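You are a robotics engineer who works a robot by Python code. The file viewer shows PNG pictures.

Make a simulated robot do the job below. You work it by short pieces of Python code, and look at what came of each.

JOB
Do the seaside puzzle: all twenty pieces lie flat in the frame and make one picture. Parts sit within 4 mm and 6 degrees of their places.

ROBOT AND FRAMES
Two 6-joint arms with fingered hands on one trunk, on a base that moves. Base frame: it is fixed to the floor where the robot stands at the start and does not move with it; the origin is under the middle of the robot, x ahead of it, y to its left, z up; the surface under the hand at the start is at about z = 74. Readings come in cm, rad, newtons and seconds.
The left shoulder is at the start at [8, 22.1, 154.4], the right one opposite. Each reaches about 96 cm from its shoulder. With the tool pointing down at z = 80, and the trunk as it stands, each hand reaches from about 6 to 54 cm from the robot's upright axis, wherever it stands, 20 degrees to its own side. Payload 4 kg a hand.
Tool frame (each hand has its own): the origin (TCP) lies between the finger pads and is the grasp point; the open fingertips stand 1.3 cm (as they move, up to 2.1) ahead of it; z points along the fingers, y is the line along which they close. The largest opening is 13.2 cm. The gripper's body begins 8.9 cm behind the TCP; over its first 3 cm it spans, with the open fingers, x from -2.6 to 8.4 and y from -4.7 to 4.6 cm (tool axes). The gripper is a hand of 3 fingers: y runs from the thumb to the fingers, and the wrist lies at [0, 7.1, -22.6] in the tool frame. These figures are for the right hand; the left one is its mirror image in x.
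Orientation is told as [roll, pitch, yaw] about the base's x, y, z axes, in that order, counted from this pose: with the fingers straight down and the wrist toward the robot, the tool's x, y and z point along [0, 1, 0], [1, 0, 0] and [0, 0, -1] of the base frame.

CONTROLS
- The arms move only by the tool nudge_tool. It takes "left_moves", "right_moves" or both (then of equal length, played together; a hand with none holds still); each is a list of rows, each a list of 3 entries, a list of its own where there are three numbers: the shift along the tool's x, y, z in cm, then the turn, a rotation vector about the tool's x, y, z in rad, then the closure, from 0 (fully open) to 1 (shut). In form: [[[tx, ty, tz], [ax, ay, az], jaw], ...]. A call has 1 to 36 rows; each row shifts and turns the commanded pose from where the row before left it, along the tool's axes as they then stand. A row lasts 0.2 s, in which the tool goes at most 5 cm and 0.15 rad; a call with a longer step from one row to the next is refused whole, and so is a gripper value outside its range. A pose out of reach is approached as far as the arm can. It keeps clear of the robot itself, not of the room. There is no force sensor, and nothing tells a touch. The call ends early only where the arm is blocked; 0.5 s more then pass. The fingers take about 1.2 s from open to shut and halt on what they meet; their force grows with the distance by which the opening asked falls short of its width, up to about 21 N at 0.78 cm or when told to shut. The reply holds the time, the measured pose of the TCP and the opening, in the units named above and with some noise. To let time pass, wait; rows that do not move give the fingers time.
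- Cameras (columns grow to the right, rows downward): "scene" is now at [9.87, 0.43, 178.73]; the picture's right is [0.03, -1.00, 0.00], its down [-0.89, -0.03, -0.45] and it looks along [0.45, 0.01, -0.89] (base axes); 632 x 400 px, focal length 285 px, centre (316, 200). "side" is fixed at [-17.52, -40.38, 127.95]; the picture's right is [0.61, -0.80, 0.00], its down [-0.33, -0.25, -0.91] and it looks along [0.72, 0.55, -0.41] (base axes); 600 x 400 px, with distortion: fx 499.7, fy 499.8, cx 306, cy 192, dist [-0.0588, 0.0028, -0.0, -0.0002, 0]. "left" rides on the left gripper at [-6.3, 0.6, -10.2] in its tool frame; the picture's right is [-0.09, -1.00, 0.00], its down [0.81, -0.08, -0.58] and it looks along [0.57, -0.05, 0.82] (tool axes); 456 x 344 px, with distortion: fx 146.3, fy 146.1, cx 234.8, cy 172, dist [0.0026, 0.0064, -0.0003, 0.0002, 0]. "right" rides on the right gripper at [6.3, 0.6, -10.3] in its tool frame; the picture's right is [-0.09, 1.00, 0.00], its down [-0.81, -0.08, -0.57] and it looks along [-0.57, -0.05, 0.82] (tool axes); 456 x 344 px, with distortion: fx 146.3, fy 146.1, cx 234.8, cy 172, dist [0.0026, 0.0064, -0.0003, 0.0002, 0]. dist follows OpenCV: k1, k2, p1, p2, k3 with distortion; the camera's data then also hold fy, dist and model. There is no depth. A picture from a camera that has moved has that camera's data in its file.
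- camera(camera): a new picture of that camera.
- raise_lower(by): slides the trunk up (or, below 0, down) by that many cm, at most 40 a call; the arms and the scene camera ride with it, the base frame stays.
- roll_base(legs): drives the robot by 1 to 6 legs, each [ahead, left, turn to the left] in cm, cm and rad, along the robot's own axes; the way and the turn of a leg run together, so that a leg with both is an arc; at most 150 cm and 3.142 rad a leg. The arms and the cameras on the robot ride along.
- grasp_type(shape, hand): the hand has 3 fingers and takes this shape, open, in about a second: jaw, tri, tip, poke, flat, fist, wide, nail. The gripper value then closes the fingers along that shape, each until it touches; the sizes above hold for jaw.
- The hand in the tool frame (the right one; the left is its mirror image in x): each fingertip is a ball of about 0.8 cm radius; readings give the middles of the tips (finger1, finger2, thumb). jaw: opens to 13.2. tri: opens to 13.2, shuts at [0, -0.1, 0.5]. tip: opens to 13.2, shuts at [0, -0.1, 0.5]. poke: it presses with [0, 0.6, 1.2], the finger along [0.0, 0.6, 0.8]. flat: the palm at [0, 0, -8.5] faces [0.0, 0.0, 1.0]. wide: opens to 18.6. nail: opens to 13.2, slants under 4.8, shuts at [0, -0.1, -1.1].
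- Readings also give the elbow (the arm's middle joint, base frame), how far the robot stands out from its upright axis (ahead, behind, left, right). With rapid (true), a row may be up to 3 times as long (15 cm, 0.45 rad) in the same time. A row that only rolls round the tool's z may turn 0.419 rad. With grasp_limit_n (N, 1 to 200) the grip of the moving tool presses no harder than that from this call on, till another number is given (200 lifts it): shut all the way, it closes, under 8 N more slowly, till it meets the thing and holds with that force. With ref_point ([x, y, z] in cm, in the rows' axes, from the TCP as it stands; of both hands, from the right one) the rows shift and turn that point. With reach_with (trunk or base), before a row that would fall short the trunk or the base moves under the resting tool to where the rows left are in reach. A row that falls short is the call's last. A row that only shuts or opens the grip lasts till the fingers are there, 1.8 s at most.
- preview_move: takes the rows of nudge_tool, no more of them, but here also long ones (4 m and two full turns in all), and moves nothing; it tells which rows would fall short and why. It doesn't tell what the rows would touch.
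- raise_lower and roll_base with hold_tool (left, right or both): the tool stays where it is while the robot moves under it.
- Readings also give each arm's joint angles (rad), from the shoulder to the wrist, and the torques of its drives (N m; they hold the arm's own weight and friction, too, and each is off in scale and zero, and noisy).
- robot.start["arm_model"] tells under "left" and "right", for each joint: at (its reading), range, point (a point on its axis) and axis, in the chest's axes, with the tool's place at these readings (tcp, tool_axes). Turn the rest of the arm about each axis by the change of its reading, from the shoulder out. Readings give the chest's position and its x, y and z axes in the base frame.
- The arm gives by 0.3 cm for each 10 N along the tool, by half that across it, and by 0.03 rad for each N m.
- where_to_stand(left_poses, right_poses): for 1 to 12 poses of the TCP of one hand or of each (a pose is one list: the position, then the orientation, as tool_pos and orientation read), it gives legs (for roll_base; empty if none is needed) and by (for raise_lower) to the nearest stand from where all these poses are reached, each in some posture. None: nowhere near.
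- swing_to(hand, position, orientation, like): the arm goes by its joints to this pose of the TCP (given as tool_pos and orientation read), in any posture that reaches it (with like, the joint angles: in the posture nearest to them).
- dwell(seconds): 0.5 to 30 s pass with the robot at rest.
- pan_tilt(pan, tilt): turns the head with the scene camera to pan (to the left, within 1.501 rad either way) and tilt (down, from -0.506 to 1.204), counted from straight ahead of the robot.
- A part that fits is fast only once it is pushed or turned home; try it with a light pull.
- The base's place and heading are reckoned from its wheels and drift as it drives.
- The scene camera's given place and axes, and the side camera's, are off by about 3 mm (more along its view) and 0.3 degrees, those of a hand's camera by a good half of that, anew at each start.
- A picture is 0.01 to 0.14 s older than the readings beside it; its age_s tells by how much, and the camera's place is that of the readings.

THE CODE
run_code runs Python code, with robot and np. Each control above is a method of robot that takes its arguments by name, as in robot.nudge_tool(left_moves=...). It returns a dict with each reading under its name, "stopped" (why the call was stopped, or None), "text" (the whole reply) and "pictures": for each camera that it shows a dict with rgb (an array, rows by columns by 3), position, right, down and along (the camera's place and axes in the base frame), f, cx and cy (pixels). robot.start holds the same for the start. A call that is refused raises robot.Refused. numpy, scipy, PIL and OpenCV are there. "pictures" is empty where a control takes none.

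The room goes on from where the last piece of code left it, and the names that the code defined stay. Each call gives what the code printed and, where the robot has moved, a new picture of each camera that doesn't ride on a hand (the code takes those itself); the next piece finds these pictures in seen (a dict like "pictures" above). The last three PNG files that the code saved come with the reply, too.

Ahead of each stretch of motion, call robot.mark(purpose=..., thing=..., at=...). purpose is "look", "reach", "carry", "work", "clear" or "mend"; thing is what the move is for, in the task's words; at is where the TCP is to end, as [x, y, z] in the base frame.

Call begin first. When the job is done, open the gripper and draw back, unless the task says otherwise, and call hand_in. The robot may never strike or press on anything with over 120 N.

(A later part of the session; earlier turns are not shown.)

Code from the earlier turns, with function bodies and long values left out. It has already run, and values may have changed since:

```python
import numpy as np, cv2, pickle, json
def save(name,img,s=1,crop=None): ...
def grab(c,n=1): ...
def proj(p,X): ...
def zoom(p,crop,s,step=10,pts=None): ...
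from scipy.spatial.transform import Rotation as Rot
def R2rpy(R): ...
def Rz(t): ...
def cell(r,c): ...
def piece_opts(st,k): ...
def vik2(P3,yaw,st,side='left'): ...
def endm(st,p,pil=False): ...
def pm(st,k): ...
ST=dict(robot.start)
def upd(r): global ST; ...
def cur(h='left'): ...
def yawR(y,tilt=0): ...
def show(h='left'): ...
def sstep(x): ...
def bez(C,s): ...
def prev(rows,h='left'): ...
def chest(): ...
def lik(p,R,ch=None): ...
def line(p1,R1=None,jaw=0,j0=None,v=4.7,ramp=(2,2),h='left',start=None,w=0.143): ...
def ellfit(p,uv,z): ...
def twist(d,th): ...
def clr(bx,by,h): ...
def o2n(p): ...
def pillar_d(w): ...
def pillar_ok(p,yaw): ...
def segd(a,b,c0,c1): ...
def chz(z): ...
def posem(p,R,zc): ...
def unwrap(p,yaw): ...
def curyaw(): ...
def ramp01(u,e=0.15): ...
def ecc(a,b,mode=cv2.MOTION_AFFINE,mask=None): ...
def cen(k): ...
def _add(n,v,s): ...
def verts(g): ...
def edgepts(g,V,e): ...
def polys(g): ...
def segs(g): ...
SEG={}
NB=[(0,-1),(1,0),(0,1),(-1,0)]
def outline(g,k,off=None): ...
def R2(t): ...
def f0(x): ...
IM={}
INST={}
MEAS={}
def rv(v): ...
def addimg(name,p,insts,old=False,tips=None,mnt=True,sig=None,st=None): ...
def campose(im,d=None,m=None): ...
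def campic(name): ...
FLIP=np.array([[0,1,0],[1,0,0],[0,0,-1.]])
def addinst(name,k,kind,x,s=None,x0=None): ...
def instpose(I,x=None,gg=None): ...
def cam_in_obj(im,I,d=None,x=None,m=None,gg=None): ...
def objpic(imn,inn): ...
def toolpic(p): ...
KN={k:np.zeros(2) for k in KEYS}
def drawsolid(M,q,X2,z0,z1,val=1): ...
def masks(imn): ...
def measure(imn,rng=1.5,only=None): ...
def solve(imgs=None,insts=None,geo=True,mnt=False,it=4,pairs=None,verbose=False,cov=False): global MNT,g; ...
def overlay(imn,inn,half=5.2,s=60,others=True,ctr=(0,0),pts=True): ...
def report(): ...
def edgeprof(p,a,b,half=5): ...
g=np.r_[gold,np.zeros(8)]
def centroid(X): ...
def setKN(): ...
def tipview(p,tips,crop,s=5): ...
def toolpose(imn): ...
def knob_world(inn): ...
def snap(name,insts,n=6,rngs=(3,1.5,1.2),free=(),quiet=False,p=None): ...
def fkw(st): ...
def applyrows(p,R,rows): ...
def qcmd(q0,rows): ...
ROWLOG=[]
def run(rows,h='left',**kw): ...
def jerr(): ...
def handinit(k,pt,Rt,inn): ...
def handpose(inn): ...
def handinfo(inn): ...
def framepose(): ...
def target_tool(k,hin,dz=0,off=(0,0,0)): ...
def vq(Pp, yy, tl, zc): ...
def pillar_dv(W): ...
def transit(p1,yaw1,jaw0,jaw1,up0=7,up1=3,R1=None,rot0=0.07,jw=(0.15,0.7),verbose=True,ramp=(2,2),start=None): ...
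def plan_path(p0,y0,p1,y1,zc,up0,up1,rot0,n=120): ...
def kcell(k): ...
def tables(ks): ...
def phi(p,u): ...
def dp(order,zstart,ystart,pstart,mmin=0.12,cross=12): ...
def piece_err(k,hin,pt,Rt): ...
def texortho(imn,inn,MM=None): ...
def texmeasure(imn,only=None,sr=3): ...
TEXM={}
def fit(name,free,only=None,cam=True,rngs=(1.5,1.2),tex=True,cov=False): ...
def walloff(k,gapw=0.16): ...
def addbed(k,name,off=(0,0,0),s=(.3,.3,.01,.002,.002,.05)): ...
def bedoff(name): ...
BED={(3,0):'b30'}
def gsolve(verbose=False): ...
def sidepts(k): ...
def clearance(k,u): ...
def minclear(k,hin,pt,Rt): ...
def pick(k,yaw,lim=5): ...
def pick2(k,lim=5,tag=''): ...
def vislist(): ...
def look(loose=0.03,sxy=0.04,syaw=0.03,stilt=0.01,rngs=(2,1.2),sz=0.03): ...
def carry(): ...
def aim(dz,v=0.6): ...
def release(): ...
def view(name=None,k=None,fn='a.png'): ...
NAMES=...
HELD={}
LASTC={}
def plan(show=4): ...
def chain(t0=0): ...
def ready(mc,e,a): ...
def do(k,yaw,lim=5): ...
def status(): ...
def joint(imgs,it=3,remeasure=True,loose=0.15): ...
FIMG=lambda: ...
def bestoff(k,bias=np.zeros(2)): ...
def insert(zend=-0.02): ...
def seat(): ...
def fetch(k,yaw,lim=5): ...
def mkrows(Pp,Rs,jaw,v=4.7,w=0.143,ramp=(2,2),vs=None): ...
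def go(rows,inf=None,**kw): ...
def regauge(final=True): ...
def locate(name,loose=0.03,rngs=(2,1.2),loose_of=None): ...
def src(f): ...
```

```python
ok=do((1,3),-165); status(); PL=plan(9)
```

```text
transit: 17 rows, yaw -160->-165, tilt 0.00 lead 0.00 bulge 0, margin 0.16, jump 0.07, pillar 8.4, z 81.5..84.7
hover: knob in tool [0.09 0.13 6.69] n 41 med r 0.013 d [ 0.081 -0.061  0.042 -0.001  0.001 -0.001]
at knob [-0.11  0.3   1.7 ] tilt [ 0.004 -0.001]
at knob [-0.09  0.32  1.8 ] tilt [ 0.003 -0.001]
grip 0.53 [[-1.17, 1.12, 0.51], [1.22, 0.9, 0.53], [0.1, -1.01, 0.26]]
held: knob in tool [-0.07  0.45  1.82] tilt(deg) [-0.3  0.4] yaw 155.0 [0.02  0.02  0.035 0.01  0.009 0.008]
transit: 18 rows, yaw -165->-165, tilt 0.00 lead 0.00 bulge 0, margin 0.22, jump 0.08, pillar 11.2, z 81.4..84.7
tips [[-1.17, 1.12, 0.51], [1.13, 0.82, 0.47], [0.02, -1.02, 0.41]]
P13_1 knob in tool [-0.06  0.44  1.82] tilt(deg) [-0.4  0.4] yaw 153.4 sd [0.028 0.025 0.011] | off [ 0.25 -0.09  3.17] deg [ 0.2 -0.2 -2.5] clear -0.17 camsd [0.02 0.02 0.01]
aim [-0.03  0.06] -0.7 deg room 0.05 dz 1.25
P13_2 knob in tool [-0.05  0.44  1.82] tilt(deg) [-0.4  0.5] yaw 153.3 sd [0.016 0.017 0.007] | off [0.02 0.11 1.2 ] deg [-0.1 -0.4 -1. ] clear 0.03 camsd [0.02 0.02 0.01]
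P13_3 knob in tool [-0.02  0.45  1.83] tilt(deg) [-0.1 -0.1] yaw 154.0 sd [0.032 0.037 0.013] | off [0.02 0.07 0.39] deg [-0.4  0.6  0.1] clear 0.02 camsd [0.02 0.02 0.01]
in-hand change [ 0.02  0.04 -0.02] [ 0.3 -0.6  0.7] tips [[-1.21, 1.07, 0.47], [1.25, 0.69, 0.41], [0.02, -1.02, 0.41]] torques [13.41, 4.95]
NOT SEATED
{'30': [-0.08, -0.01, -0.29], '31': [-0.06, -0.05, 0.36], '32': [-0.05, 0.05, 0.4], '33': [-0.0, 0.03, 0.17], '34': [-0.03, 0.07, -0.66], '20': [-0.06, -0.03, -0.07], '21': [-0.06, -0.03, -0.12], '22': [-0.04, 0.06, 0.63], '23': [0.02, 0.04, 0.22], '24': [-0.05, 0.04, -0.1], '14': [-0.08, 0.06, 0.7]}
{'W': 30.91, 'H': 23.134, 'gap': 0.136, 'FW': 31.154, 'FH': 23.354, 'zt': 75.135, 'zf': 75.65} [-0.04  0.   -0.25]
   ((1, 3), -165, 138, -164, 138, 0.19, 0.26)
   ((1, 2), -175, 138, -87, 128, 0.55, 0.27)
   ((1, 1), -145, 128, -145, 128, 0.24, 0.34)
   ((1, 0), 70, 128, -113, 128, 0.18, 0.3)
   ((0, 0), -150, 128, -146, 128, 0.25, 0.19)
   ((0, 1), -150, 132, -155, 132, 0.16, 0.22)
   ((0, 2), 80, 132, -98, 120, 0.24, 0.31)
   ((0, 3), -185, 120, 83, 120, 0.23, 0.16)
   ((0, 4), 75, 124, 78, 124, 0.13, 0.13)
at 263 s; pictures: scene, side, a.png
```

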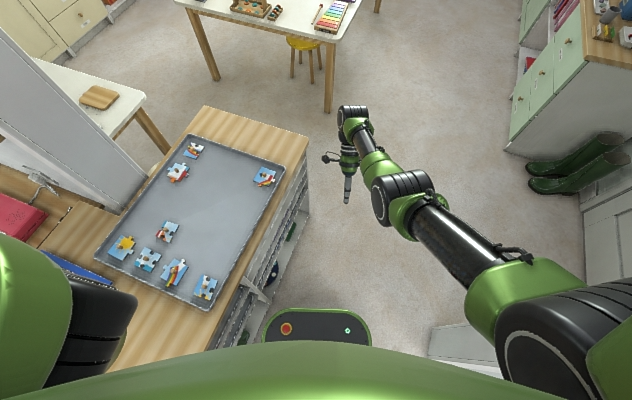

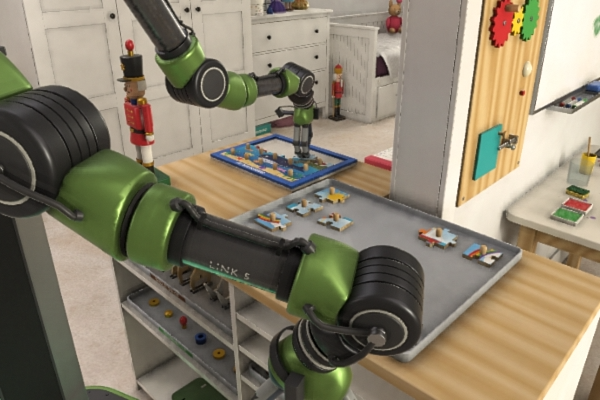

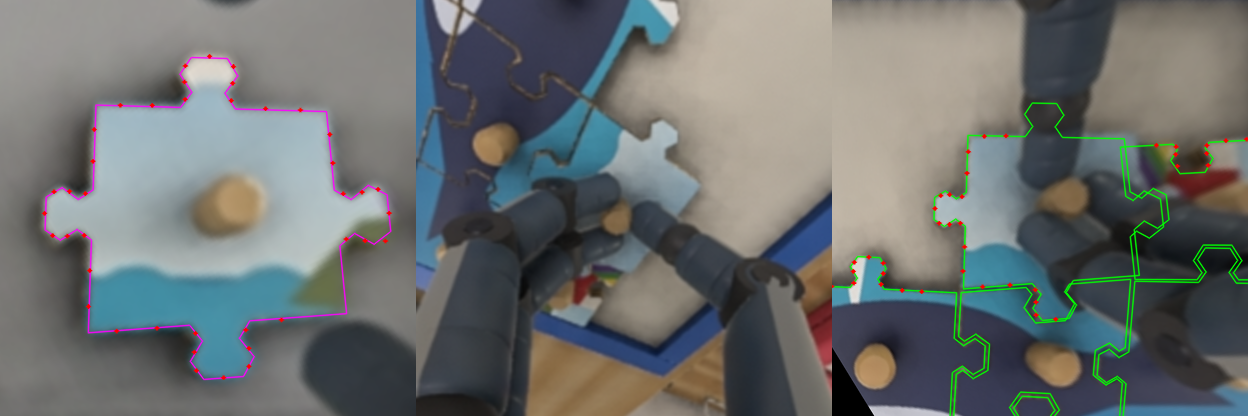

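```python
b,rows,a_=ROWLOG[-1]
print(b['left_tool_pos'],b['left_orientation'],b['left_joint torques']); print(a_['left_tool_pos'],a_['left_orientation'],a_['left_joint torques'])
print(np.sum([r[0] for r in rows],0),np.sum([r[1] for r in rows],0))
for n in ('P13_2','P13_3'):
    pt,Rt=toolpose(n); print(n,pt.round(2),R2rpy(Rt).round(4))
p=grab('left',10)
save('a.png',np.hstack([zoom(IM['P13_2']['p'],(170,90,300,220),5,0),zoom(p,(170,90,300,220),5,0)]))
c,real,A,S=clearance((1,3),np.array([0.02,0.07,0.002])); print([(s,c[S==s].min().round(2),c[S==s].max().round(2)) for s in range(4)],NB)
print({k:KN[k].round(2) for k in [(1,3),(2,3),(1,4),(2,4)]})
```

```text
[91.64, 40.32, 78.62] [0.01, -0.007, -2.852] [-0.88, 15.63, -0.18, 7.6, -0.31, 0.55, 0.05]
[91.57, 40.25, 77.94] [0.001, -0.014, -2.841] [-0.42, 13.41, -0.2, 4.95, 0.06, 0.5, 0.06]
[0.01923241 0.03851931 1.22153214] [-0.00540694 -0.00513985 -0.00431351]
P13_2 [91.56 40.36 78.77] [ 0.0118 -0.0031 -2.8495]
P13_3 [91.58 40.35 77.98] [ 0.0044 -0.0107 -2.8419]
[(0, np.float64(0.06), np.float64(0.18)), (1, np.float64(0.12), np.float64(0.15)), (2, np.float64(0.01), np.float64(0.26)), (3, np.float64(0.06), np.float64(0.21))] [(0, -1), (1, 0), (0, 1), (-1, 0)]
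{(1, 3): array([-0.19, -0.16]), (2, 3): array([ 0.02, -0.03]), (1, 4): array([-0.07, -0.22]), (2, 4): array([-0.07, -0.22])}
at 263 s; pictures: a.png
```

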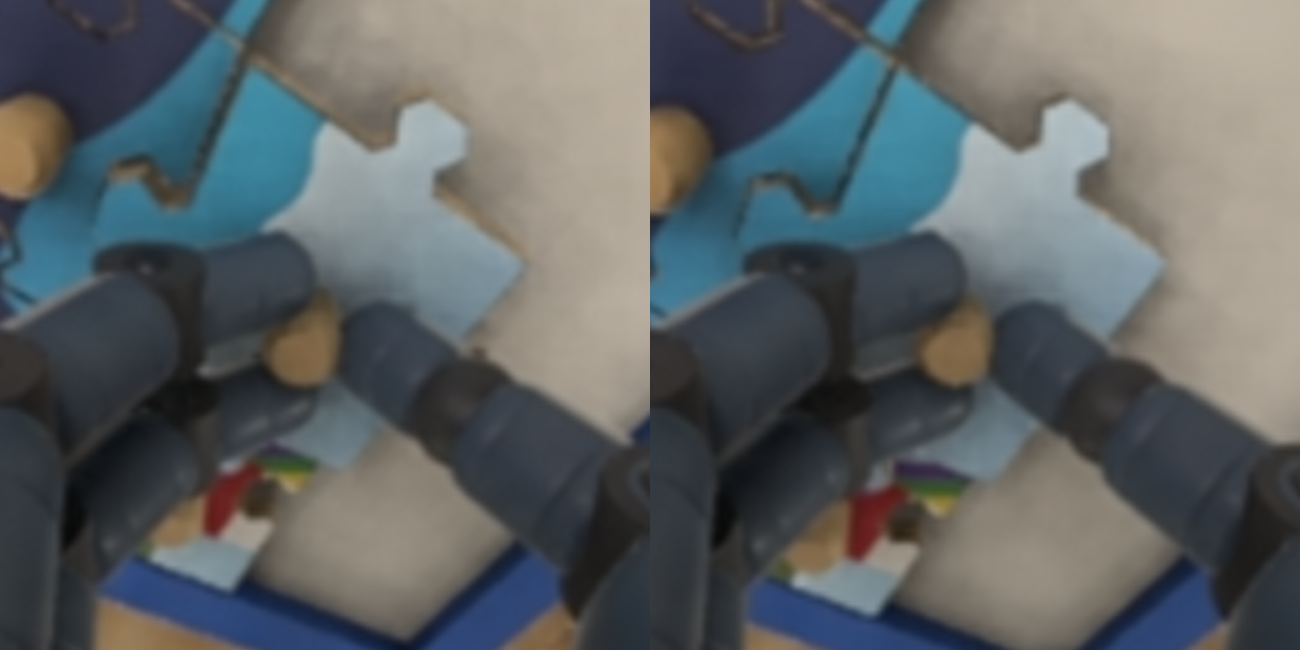

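```python
h0=HELD['hin']; 
pt,Rt,mc,e,a=look(loose=0.08,sxy=0.08,syaw=0.03,stilt=0.06,sz=0.15)
print({k:(bedoff(BED[k]).round(2).tolist(),LASTC[HELD['img']][BED[k]][[0,1,5]].round(3).tolist()) for k in [(1,4),(2,3),(2,4),(2,2)]} if isinstance(LASTC[HELD['img']],dict) else {k:bedoff(BED[k]).round(2).tolist() for k in [(1,4),(2,3),(2,4),(2,2)]})
c,real,A,S=clearance((1,3),np.array([e[0],e[1],a[2]])); X,N,_=sidepts((1,3))
for i in np.argsort(np.where(real,c,9))[:6]: print(S[i],X[i].round(2),N[i].round(2),c[i].round(3))
print(bestoff((1,3)))
save('a.png',overlay(HELD['img'],'F',half=8,s=60,ctr=cen((1,3))+np.array([2,-1])))
```

```text
P13_4 knob in tool [0.02 0.46 1.87] tilt(deg) [ 1.1 -0.5] yaw 153.9 sd [0.033 0.042 0.013] | off [0.03 0.03 0.35] deg [-1.7  0.4  0.1] clear -0.02 camsd [0.02 0.02 0.01]
{(1, 4): [-0.08, 0.06, 0.82], (2, 3): [0.03, 0.03, -0.09], (2, 4): [-0.05, 0.04, -0.09], (2, 2): [-0.03, 0.06, 0.63]}
2 [ 0.49 -3.22] [ 0.87 -0.49] -0.012
2 [ 0.29 -3.57] [ 0.87 -0.49] -0.007
2 [ 0.65 -4.  ] [ 0.89 -0.45] -0.006
2 [ 0.37 -4.54] [ 0.89 -0.45] 0.002
2 [ 0.29 -3.57] [0.77 0.64] 0.039
2 [ 0.65 -4.  ] [0.77 0.64] 0.046
(array([-0.01394203,  0.04222505, -0.01252494]), np.float64(0.05317857800462114))
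at 263 s; pictures: a.png
```

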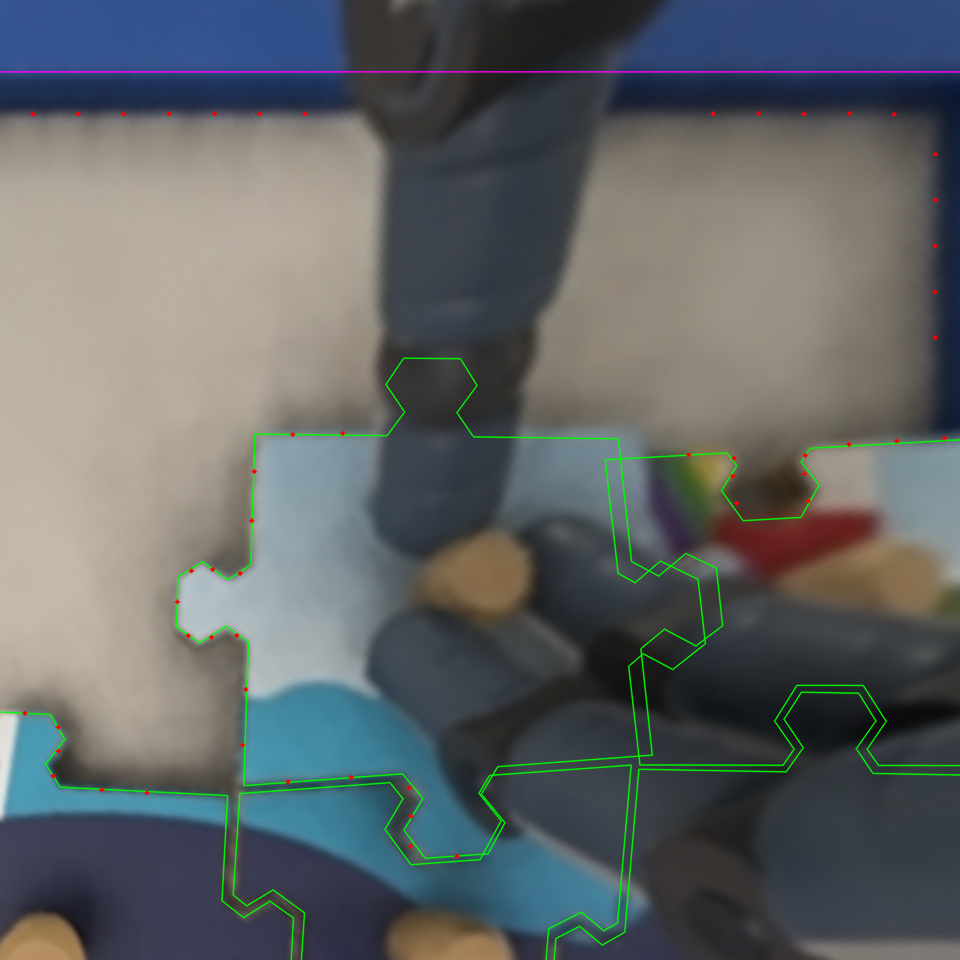

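```python
import re
s=open('vis.py').read()
name=HELD['img']; hn=HELD['hin']; k=(1,3); pt,Rt=toolpose(name); RF,tF=framepose()
x_free=INST['h13_2']['x'].copy()
def tilted(x,axis_frame,ang):
    I=dict(INST[hn]); Rh,th=instpose(I,x); Rh=FLIP@Rh; th=FLIP@th   # tool axes
    ax=Rt.T@RF@np.array(axis_frame,float); Q=rv(ax*ang); piv=np.array([-0.05,0.4,0.5])
    R2=FLIP@Q@Rh; t2=FLIP@(piv+Q@(th-piv))
    yaw=x[5]; w=Rot.from_matrix(R2@Rz(-yaw)).as_rotvec()
    return np.array([*t2,w[0],w[1],yaw+w[2]])
def drawpiece(x,p,col):
    I=INST[hn]; xs=I['x'].copy(); I['x']=x; q=objpic(name,hn); I['x']=xs
    P,Q=segs(g); pts=np.array([P[si] for si in SEG[k]]); return proj(q,np.c_[pts,np.zeros(len(pts))])
res=[]
for ang in (0,3,6):
    x=tilted(x_free,[-1,0,0],np.radians(ang)) if False else tilted(x_free,[0,-1,0],np.radians(ang))
    INST[hn]['x']=x.copy(); INST[hn]['x0']=x.copy(); INST[hn]['s']=np.array([.1,.1,.1,.05,.05,.03])
    e0,a0=piece_err(k,hn,pt,Rt)
    c=fit(name,[hn],only=[hn],cam=False,rngs=(1.5,1.2,1.2)); e,a=piece_err(k,hn,pt,Rt); m=MEAS[(name,hn)]
    print(ang,'init',e0.round(2),np.degrees(a0).round(1),'fit',e.round(2),np.degrees(a).round(1),'n',len(m['r']),'rms',np.sqrt(np.mean((m['r']/m['sig'])**2)).round(2),c[hn].round(3))
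    res.append(INST[hn]['x'].copy())
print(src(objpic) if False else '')
ims=[]
for x in (x_free,res[2]):
    z=zoom(IM[name]['p'],(170,90,300,220),5,0).copy(); uv=drawpiece(x,IM[name]['p'],0)
    cv2.polylines(z,[np.round(((uv-[170,90])+0.5)*5*8).astype(np.int32)],True,(255,0,0),1,cv2.LINE_AA,3); ims.append(z)
save('a.png',np.hstack(ims))
```

```text
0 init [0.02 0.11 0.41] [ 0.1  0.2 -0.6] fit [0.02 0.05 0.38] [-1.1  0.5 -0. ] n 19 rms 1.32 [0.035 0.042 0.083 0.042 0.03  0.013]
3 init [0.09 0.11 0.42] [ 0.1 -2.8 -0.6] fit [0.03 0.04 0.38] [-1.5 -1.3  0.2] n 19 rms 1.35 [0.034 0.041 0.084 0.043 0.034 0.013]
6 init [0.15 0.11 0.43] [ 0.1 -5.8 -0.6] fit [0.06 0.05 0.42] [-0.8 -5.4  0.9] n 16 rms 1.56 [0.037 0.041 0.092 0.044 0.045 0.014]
at 263 s; pictures: a.png
```

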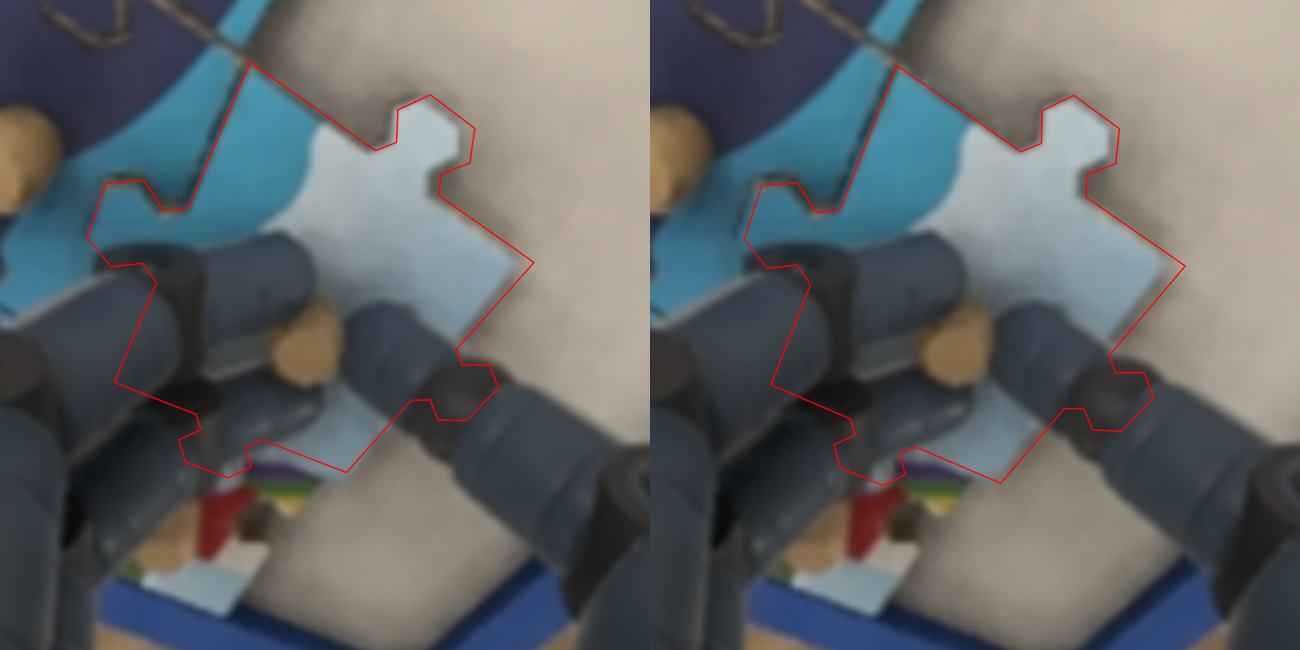

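```python
res=[]
for ax_,ay_ in ((-4,0),(-7,0),(-7,-3),(-7,3),(-10,0)):
    w=np.radians([ax_,ay_,0]); x=tilted(x_free,w/np.linalg.norm(w),np.linalg.norm(w))
    INST[hn]['x']=x.copy(); INST[hn]['x0']=x.copy(); INST[hn]['s']=np.array([.12,.12,.1,.06,.06,.03])
    e0,a0=piece_err(k,hn,pt,Rt)
    c=fit(name,[hn],only=[hn],cam=False,rngs=(2,1.5,1.2)); e,a=piece_err(k,hn,pt,Rt); m=MEAS[(name,hn)]
    print(ax_,ay_,'init',e0.round(2),np.degrees(a0).round(1),'fit',e.round(2),np.degrees(a).round(1),'n',len(m['r']),'rms',np.sqrt(np.mean((m['r']/m['sig'])**2)).round(2),c[hn].round(3))
    res.append(INST[hn]['x'].copy())
def outl(name,hn,x,box=(170,90,300,220),s=5):
    I=INST[hn]; xs=I['x'].copy(); I['x']=x; q=objpic(name,hn); I['x']=xs; P,Q=segs(g)
    z=zoom(IM[name]['p'],box,s,0).copy()
    for si in SEG[I['k']]:
        A,B=P[si],Q[si]; e=(B-A)/np.linalg.norm(B-A); n=np.array([e[1],-e[0]])*-g[2]/2
        uv=proj(q,[np.r_[A+n,0],np.r_[B+n,0]]); cv2.polylines(z,[np.round((((uv-box[:2])+0.5)*s-0.5)*8).astype(np.int32)],False,(255,0,0),1,cv2.LINE_AA,3)
    return z
save('a.png',np.hstack([outl('P13_2','h13_2',x_free),outl(name,hn,res[1])]))
```

```text
-4 0 init [0.02 0.02 0.4 ] [-3.9  0.2 -0.6] fit [0.03 0.   0.39] [-5.3 -0.4 -0.3] n 19 rms 0.68 [0.031 0.036 0.084 0.043 0.036 0.013]
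-7 0 init [ 0.02 -0.05  0.4 ] [-6.9  0.1 -0.6] fit [ 0.03 -0.01  0.4 ] [-7.1 -0.7 -0.4] n 19 rms 0.45 [0.029 0.033 0.083 0.042 0.036 0.012]
-7 -3 init [ 0.09 -0.05  0.41] [-6.9 -2.9 -0.6] fit [ 0.04 -0.01  0.4 ] [-7.2 -1.8 -0.3] n 19 rms 0.47 [0.029 0.033 0.083 0.042 0.037 0.012]
-7 3 init [-0.05 -0.05  0.4 ] [-7.   3.1 -0.6] fit [ 0.02 -0.01  0.4 ] [-7.   0.9 -0.7] n 18 rms 0.86 [0.031 0.034 0.086 0.043 0.039 0.013]
-10 0 init [ 0.02 -0.12  0.4 ] [-9.9  0.1 -0.6] fit [ 0.03 -0.02  0.41] [-8.7 -0.7 -0.6] n 19 rms 0.65 [0.029 0.033 0.083 0.042 0.038 0.012]
at 263 s; pictures: a.png
```

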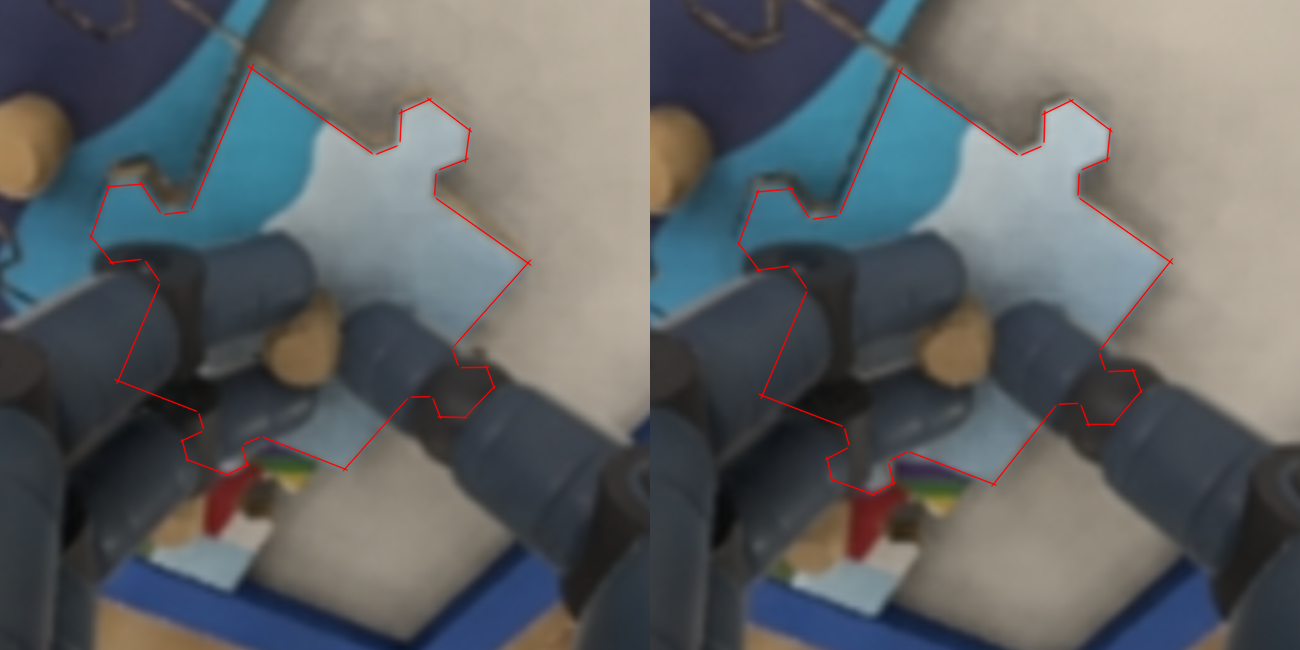

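```python
INST[hn]['x']=res[1].copy(); INST[hn]['x0']=res[1].copy()
robot.mark(purpose='mend',thing=NAMES[k]+' piece: ease its caught tab into the socket',at=[round(float(pt[0])+0.2,1),round(float(pt[1]),1),77.6])
d=Rt.T@RF@np.array([-0.01,0.22,0.06])
run([[(d*0.5).tolist(),[0,0,0],1.0],[(d*0.5).tolist(),[0,0,0],1.0]])
print(ST['left_tool_pos'],ST['left_joint torques'],ST['left_fingertips'])
def multilook(cands,loose=0.05):
    # look, trying several in-hand tilts (deg about the frame's x,y) as first guesses
    global hn,pt,Rt,RF
    k=HELD['k']; xb=INST[HELD['hin']]['x'].copy()
    pt,Rt,mc,e,a=look(loose=loose,sxy=0.08,syaw=0.03,stilt=0.05,sz=0.1); hn=HELD['hin']; name=HELD['img']; RF,_=framepose(); out=[]
    for c_ in cands:
        w=np.radians([c_[0],c_[1],0.]); x=tilted(xb,w/np.linalg.norm(w),np.linalg.norm(w)) if np.linalg.norm(w)>0 else xb.copy()
        INST[hn]['x']=x.copy(); INST[hn]['x0']=x.copy(); INST[hn]['s']=np.array([.1,.1,.08,.05,.05,.03])
        fit(name,[hn],only=[hn],cam=False,rngs=(2,1.5,1.2)); e,a=piece_err(k,hn,pt,Rt); m=MEAS[(name,hn)]; rms=np.sqrt(np.mean((m['r']/m['sig'])**2))
        print('  ',c_,e.round(2),np.degrees(a).round(1),'n',len(m['r']),'rms %.2f'%rms); out.append((rms-0.03*len(m['r']),INST[hn]['x'].copy()))
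    INST[hn]['x']=min(out,key=lambda t:t[0])[1]; INST[hn]['x0']=INST[hn]['x'].copy(); fit(name,[hn],only=[hn],cam=False,rngs=(1.2,))
    e,a=piece_err(k,hn,pt,Rt); print('best',e.round(2),np.degrees(a).round(1),handinfo(hn))
    save('a.png',np.hstack([outl(name,hn,INST[hn]['x']),zoom(IM[name]['p'],(170,90,300,220),5,0)])); return e,a
e,a=multilook([(0,0),(3.5,0),(7,0)]); status()
```

```text
[91.59, 40.27, 77.93] [0.3, 13.17, -0.18, 4.82, -0.23, 0.57, -0.04] [[-1.21, 1.07, 0.47], [1.25, 0.69, 0.41], [0.02, -1.02, 0.41]]
P13_5 knob in tool [0.06 0.48 1.79] tilt(deg) [ 6.2 -1.6] yaw 153.4 sd [0.028 0.032 0.012] | off [0.05 0.04 0.39] deg [-6.9 -0.9 -0.5] clear 0.02 camsd [0.02 0.02 0.01]
   (0, 0) [0.05 0.03 0.38] [-6.9 -0.9 -0.5] n 18 rms 0.39
   (3.5, 0) [0.05 0.06 0.38] [-4.5 -0.6 -0.2] n 19 rms 0.68
   (7, 0) [0.04 0.1  0.37] [-1.1  0.2  0.1] n 18 rms 1.30
best [0.05 0.04 0.39] [-6.8 -1.  -0.5] knob in tool [0.06 0.48 1.79] tilt(deg) [ 6.2 -1.5] yaw 153.4
{'30': [-0.08, -0.01, -0.29], '31': [-0.06, -0.05, 0.36], '32': [-0.05, 0.05, 0.45], '33': [0.0, 0.04, 0.17], '34': [-0.03, 0.07, -0.59], '20': [-0.06, -0.03, -0.07], '21': [-0.06, -0.03, -0.12], '22': [-0.03, 0.07, 0.66], '23': [0.03, 0.02, -0.16], '24': [-0.06, 0.04, -0.08], '14': [-0.02, 0.01, 1.21]}
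{'W': 30.91, 'H': 23.134, 'gap': 0.136, 'FW': 31.154, 'FH': 23.354, 'zt': 75.135, 'zf': 75.65} [-0.04  0.   -0.25]
at 264 s; pictures: scene, side, a.png
```

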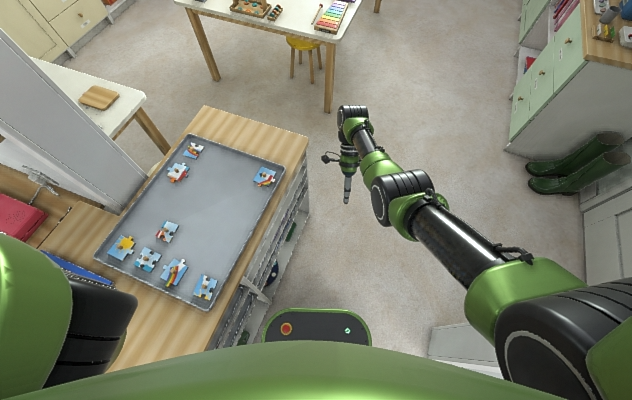

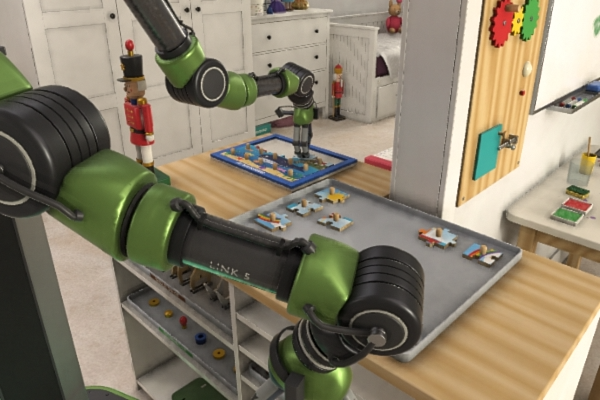

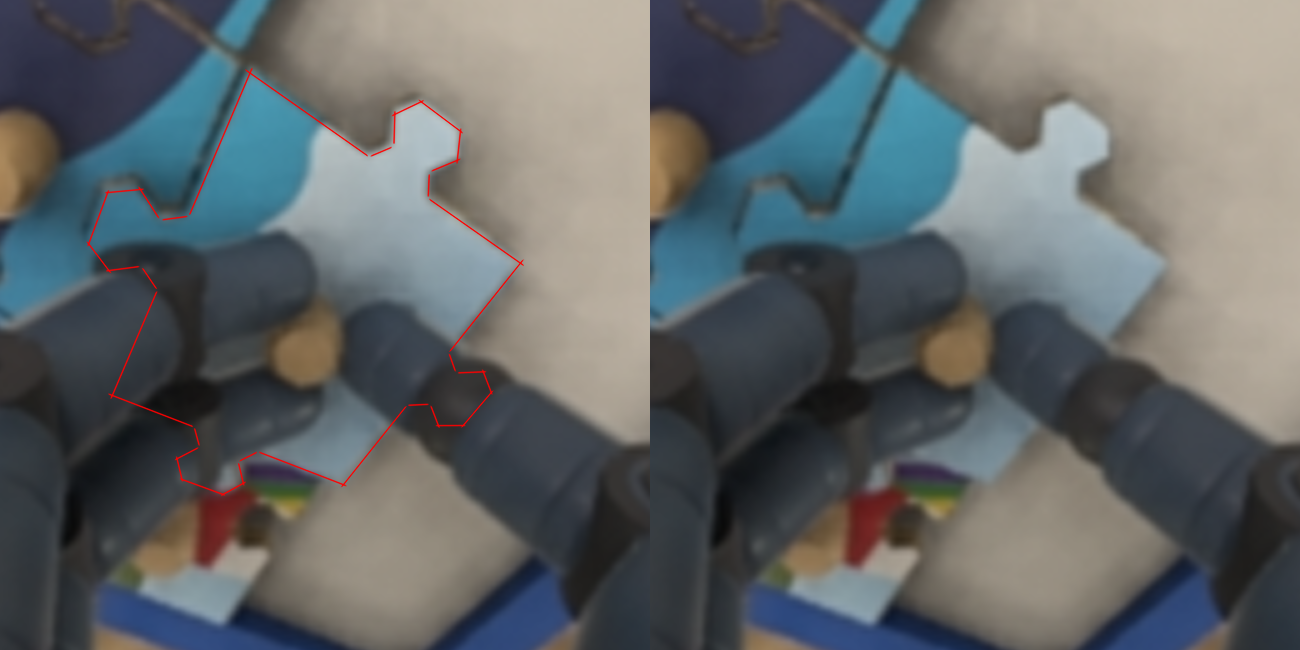

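```python
c14=cen((1,4))
save('a.png',np.hstack([overlay(n,'F',half=5.2,s=42,ctr=c14) for n in ('P13_2','P13_4','P13_5')]))
for n in ('P13_2','P13_4','P13_5'):
    p_,R_=toolpose(n); print(n,p_.round(2),R2rpy(R_).round(4),LASTC[n][:3].round(3) if n in LASTC else '')
save('b.png',np.hstack([zoom(IM[n]['p'],(175,165,265,235),5,0) for n in ('P13_2','P13_4','P13_5')]))
```

```text
P13_2 [91.56 40.36 78.77] [ 0.0118 -0.0031 -2.8495] [0.017 0.018 0.008]
P13_4 [91.58 40.35 77.98] [ 0.0043 -0.0109 -2.842 ] [0.018 0.018 0.008]
P13_5 [91.61 40.4  77.95] [ 0.0062 -0.0115 -2.8428] [0.018 0.018 0.008]
at 264 s; pictures: a.png, b.png
```

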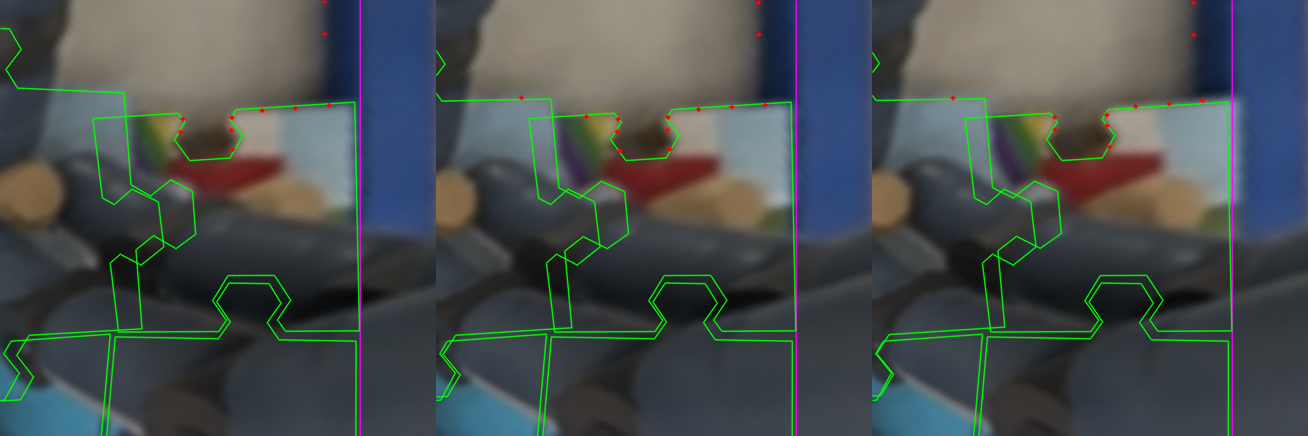

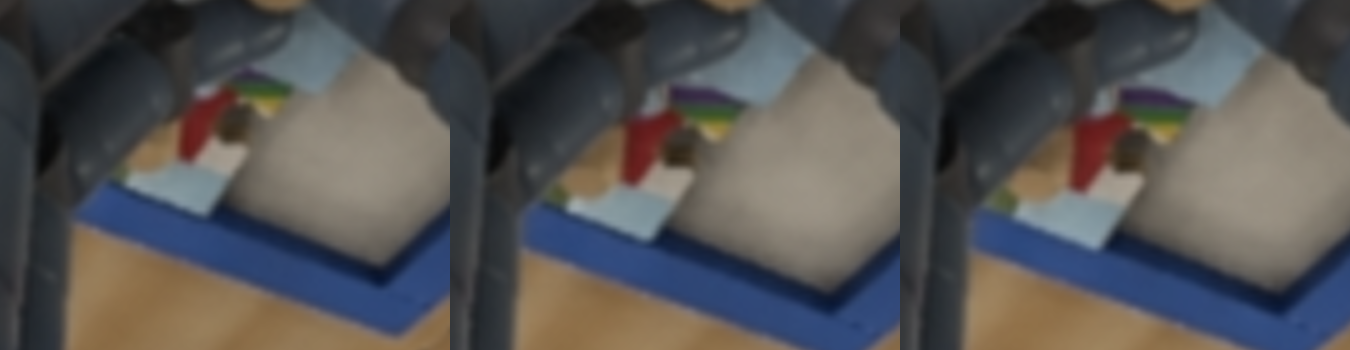

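```python
def compose(p,R,rows):
    p=p.copy(); R=R.copy()
    for r in rows: p=p+R@np.array(r[0]); R=R@rv(np.array(r[1]))
    return p,R
pc,Rc=toolpose('P13_2'); pc,Rc=compose(pc,Rc,ROWLOG[-2][1]+ROWLOG[-1][1]); pt,Rt=toolpose(HELD['img']); print('commanded',pc.round(2),R2rpy(Rc).round(3),'actual',pt.round(2),R2rpy(Rt).round(3))
INST[BED[(1,4)]]['x'][:]=INST[BED[(1,4)]]['x']
u=np.array([-0.02,0.05,np.radians(-0.4)])
p1,R1=target_tool(k,HELD['hin'],1.5,u); print(p1.round(2),R2rpy(R1).round(3),posem(p1,R1,138.27)[0])
# unload first, then rise and level together
pm=pt+np.array([0,0,0.1])
rows=line(pm,Rt,1.0,v=0.6,ramp=(0,0),start=(pc,Rc),w=0.03)+line(p1,R1,1.0,v=0.4,ramp=(0,1),start=(pm,Rt),w=0.04)
for r in rows: print(r)
```

```text
commanded [91.55 40.54 77.61] [ 0.007 -0.009 -2.845] actual [91.61 40.4  77.95] [ 0.006 -0.011 -2.843]
[91.54 40.21 79.06] [-0.107  0.026 -2.843] 0.3546508712438392
[[0.1456, -0.0105, -0.4348], [-0.00292, -0.00039, -0.00247], 1.0]
[[0.0477, 0.0383, -0.2875], [0.01072, -0.03247, -0.00057], 1.0]
[[0.0384, 0.0352, -0.2893], [0.01072, -0.03247, -0.00057], 1.0]
[[0.0289, 0.0322, -0.2907], [0.01072, -0.03247, -0.00057], 1.0]
[[0.0097, 0.0145, -0.1459], [0.00536, -0.01624, -0.00029], 1.0]
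at 264 s; pictures: none, as the robot has not moved
```

```python
robot.mark(purpose='mend',thing=NAMES[k]+' piece: lift its caught tab clear and level it',at=p1.round(1).tolist())
run(rows); print(ST['left_tool_pos'],ST['left_joint torques'],ST['left_fingertips'])
e,a=multilook([(0,0),(3.5,0),(7,0)],loose=0.06); status()
save('b.png',overlay(HELD['img'],'F',half=8,s=55,ctr=cen((1,3))+np.array([-1,-2])))
```

```text
[91.54, 40.15, 79.06] [-0.8, 15.77, -0.13, 7.95, -0.45, 0.36, 0.03] [[-1.17, 1.12, 0.51], [1.07, 0.8, 0.51], [0.02, -1.02, 0.41]]
P13_6 knob in tool [0.03 0.48 1.79] tilt(deg) [ 5.7 -0.9] yaw 152.9 sd [0.032 0.037 0.013] | off [-0.    0.05  1.49] deg [ 0.7 -0.1 -0.9] clear 0.02 camsd [0.02 0.02 0.01]
   (0, 0) [-0.    0.05  1.49] [ 0.8 -0.  -0.9] n 18 rms 0.65
   (3.5, 0) [-0.    0.08  1.49] [ 3.5  0.2 -0.6] n 18 rms 0.58
   (7, 0) [-0.    0.12  1.5 ] [ 6.5  0.6 -0.3] n 18 rms 1.06
best [-0.01  0.07  1.49] [ 3.4  0.2 -0.7] knob in tool [0.   0.47 1.8 ] tilt(deg) [3.2 0.1] yaw 153.1
{'30': [-0.08, -0.01, -0.29], '31': [-0.06, -0.05, 0.36], '32': [-0.05, 0.05, 0.45], '33': [-0.0, 0.04, 0.13], '34': [-0.04, 0.07, -0.61], '20': [-0.06, -0.03, -0.07], '21': [-0.06, -0.03, -0.12], '22': [-0.03, 0.07, 0.65], '23': [0.03, 0.07, 0.45], '24': [-0.05, 0.04, -0.15], '14': [-0.07, 0.04, 1.02]}
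{'W': 30.91, 'H': 23.134, 'gap': 0.136, 'FW': 31.154, 'FH': 23.354, 'zt': 75.135, 'zf': 75.65} [-0.04  0.   -0.25]
at 265 s; pictures: scene, side, a.png, b.png
```

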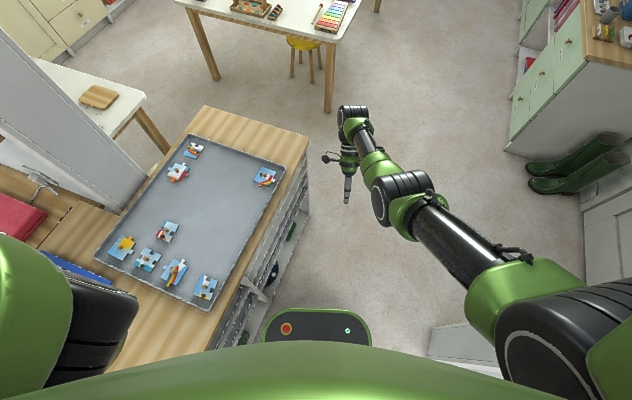

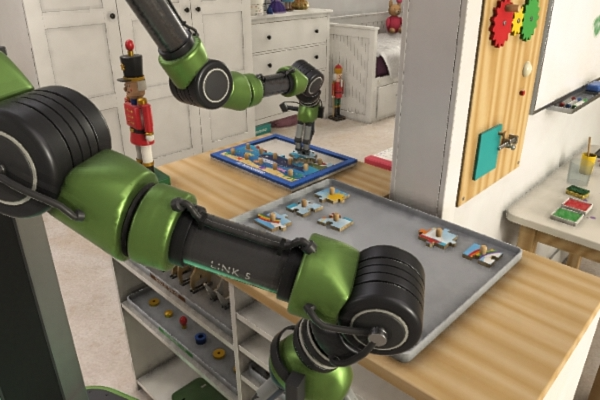

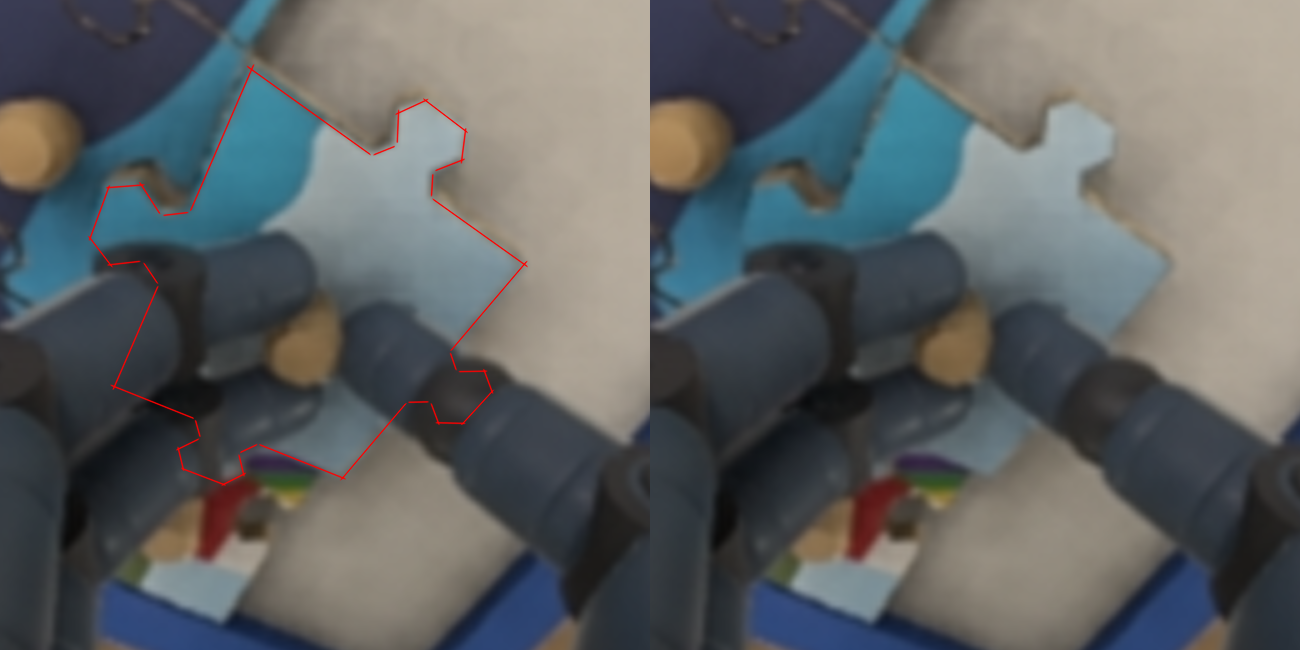

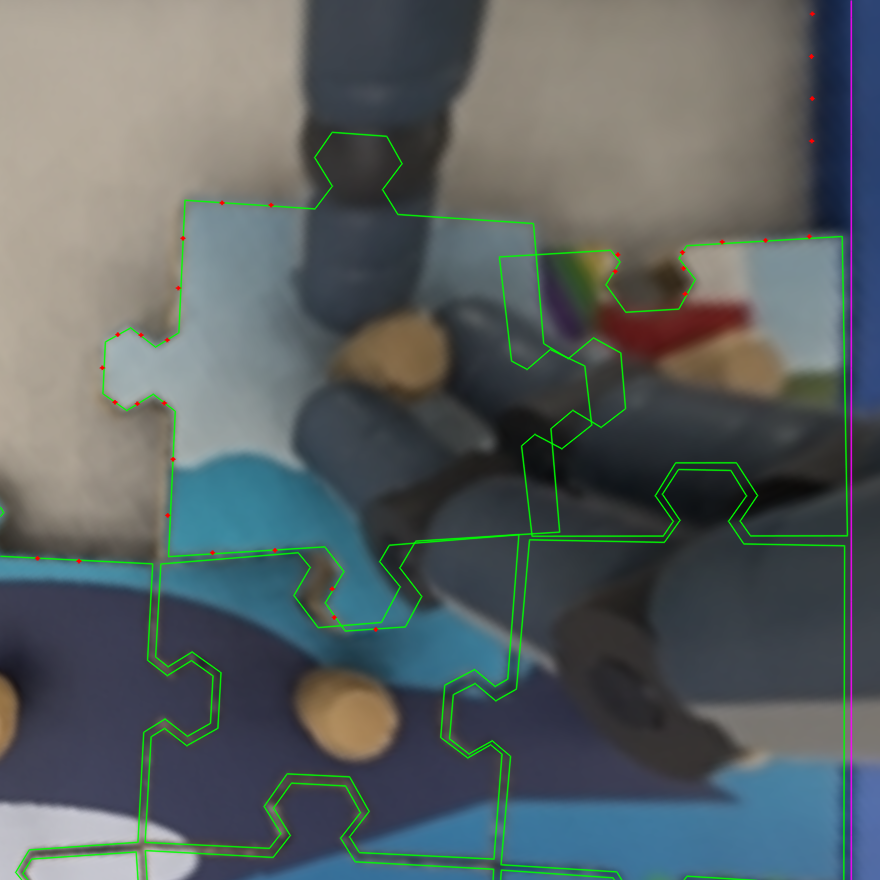

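```python
for it in range(2):
    xb=INST[HELD['hin']]['x'].copy()
    pt,Rt,mc,e,a=look(loose=0.04,sxy=0.2,syaw=0.05,stilt=0.2,sz=0.05,rngs=(1.5,1.2))
    m=MEAS[(HELD['img'],HELD['hin'])]; print(len(m['r']),np.sqrt(np.mean((m['r']/m['sig'])**2)).round(2),(HELD['img'],HELD['hin']) in TEXM)
status()
hn=HELD['hin']; name=HELD['img']
save('a.png',np.hstack([outl(name,hn,INST[hn]['x']),zoom(IM[name]['p'],(170,90,300,220),5,0)]))
print(bestoff(k))
c,real,A,S=clearance(k,bestoff(k)[0]); X,N,_=sidepts(k)
for i in np.argsort(np.where(real,c,9))[:8]: print(S[i],X[i].round(2),N[i].round(2),c[i].round(3))
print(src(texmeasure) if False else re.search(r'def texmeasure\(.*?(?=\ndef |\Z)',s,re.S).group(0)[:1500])
```

```text
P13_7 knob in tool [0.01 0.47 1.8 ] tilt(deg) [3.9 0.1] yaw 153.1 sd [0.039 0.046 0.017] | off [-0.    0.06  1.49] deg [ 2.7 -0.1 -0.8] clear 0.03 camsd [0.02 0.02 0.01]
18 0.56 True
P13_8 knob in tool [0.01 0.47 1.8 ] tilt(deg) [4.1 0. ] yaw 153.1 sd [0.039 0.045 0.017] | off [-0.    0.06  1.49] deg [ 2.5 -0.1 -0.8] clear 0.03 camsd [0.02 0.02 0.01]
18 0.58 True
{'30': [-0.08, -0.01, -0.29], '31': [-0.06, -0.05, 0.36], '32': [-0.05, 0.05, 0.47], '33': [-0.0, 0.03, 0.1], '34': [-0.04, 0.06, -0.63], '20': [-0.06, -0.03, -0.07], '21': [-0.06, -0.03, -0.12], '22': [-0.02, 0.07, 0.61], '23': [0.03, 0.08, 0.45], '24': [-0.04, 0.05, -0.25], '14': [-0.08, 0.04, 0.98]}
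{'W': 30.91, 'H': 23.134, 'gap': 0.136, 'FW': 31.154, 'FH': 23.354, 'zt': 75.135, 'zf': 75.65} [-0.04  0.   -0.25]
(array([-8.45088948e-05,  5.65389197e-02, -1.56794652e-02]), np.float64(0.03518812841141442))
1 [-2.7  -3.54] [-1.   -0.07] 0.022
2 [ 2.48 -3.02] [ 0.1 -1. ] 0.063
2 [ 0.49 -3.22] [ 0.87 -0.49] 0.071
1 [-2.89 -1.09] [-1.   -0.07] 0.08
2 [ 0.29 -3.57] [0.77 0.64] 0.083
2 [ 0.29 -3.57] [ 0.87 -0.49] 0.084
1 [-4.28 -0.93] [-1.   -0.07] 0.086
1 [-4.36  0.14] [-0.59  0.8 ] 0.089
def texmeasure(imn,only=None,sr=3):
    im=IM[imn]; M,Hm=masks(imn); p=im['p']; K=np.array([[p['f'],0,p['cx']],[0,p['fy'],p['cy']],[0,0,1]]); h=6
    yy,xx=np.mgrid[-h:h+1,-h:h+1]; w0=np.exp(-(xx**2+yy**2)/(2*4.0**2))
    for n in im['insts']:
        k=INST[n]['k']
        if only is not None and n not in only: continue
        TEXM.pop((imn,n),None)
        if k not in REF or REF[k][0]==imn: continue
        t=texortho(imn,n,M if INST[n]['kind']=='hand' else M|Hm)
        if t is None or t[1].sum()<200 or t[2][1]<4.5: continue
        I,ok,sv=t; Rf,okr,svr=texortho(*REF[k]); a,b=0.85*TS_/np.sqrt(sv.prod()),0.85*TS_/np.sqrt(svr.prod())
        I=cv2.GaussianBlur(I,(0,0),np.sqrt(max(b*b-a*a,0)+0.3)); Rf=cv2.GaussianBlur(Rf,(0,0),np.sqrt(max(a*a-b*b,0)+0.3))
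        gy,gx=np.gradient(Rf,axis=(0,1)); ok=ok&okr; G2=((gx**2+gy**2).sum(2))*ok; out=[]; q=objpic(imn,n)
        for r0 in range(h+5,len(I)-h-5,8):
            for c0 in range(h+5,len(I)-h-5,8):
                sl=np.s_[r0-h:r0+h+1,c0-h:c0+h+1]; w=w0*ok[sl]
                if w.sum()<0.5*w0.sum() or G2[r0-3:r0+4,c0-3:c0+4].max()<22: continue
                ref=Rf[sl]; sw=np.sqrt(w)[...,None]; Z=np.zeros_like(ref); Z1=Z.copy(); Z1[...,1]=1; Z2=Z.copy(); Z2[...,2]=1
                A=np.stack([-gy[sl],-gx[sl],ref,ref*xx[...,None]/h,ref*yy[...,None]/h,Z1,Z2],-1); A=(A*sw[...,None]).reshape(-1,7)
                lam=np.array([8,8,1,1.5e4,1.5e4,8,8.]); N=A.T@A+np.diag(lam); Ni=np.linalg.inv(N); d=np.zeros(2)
at 265 s; pictures: a.png
```

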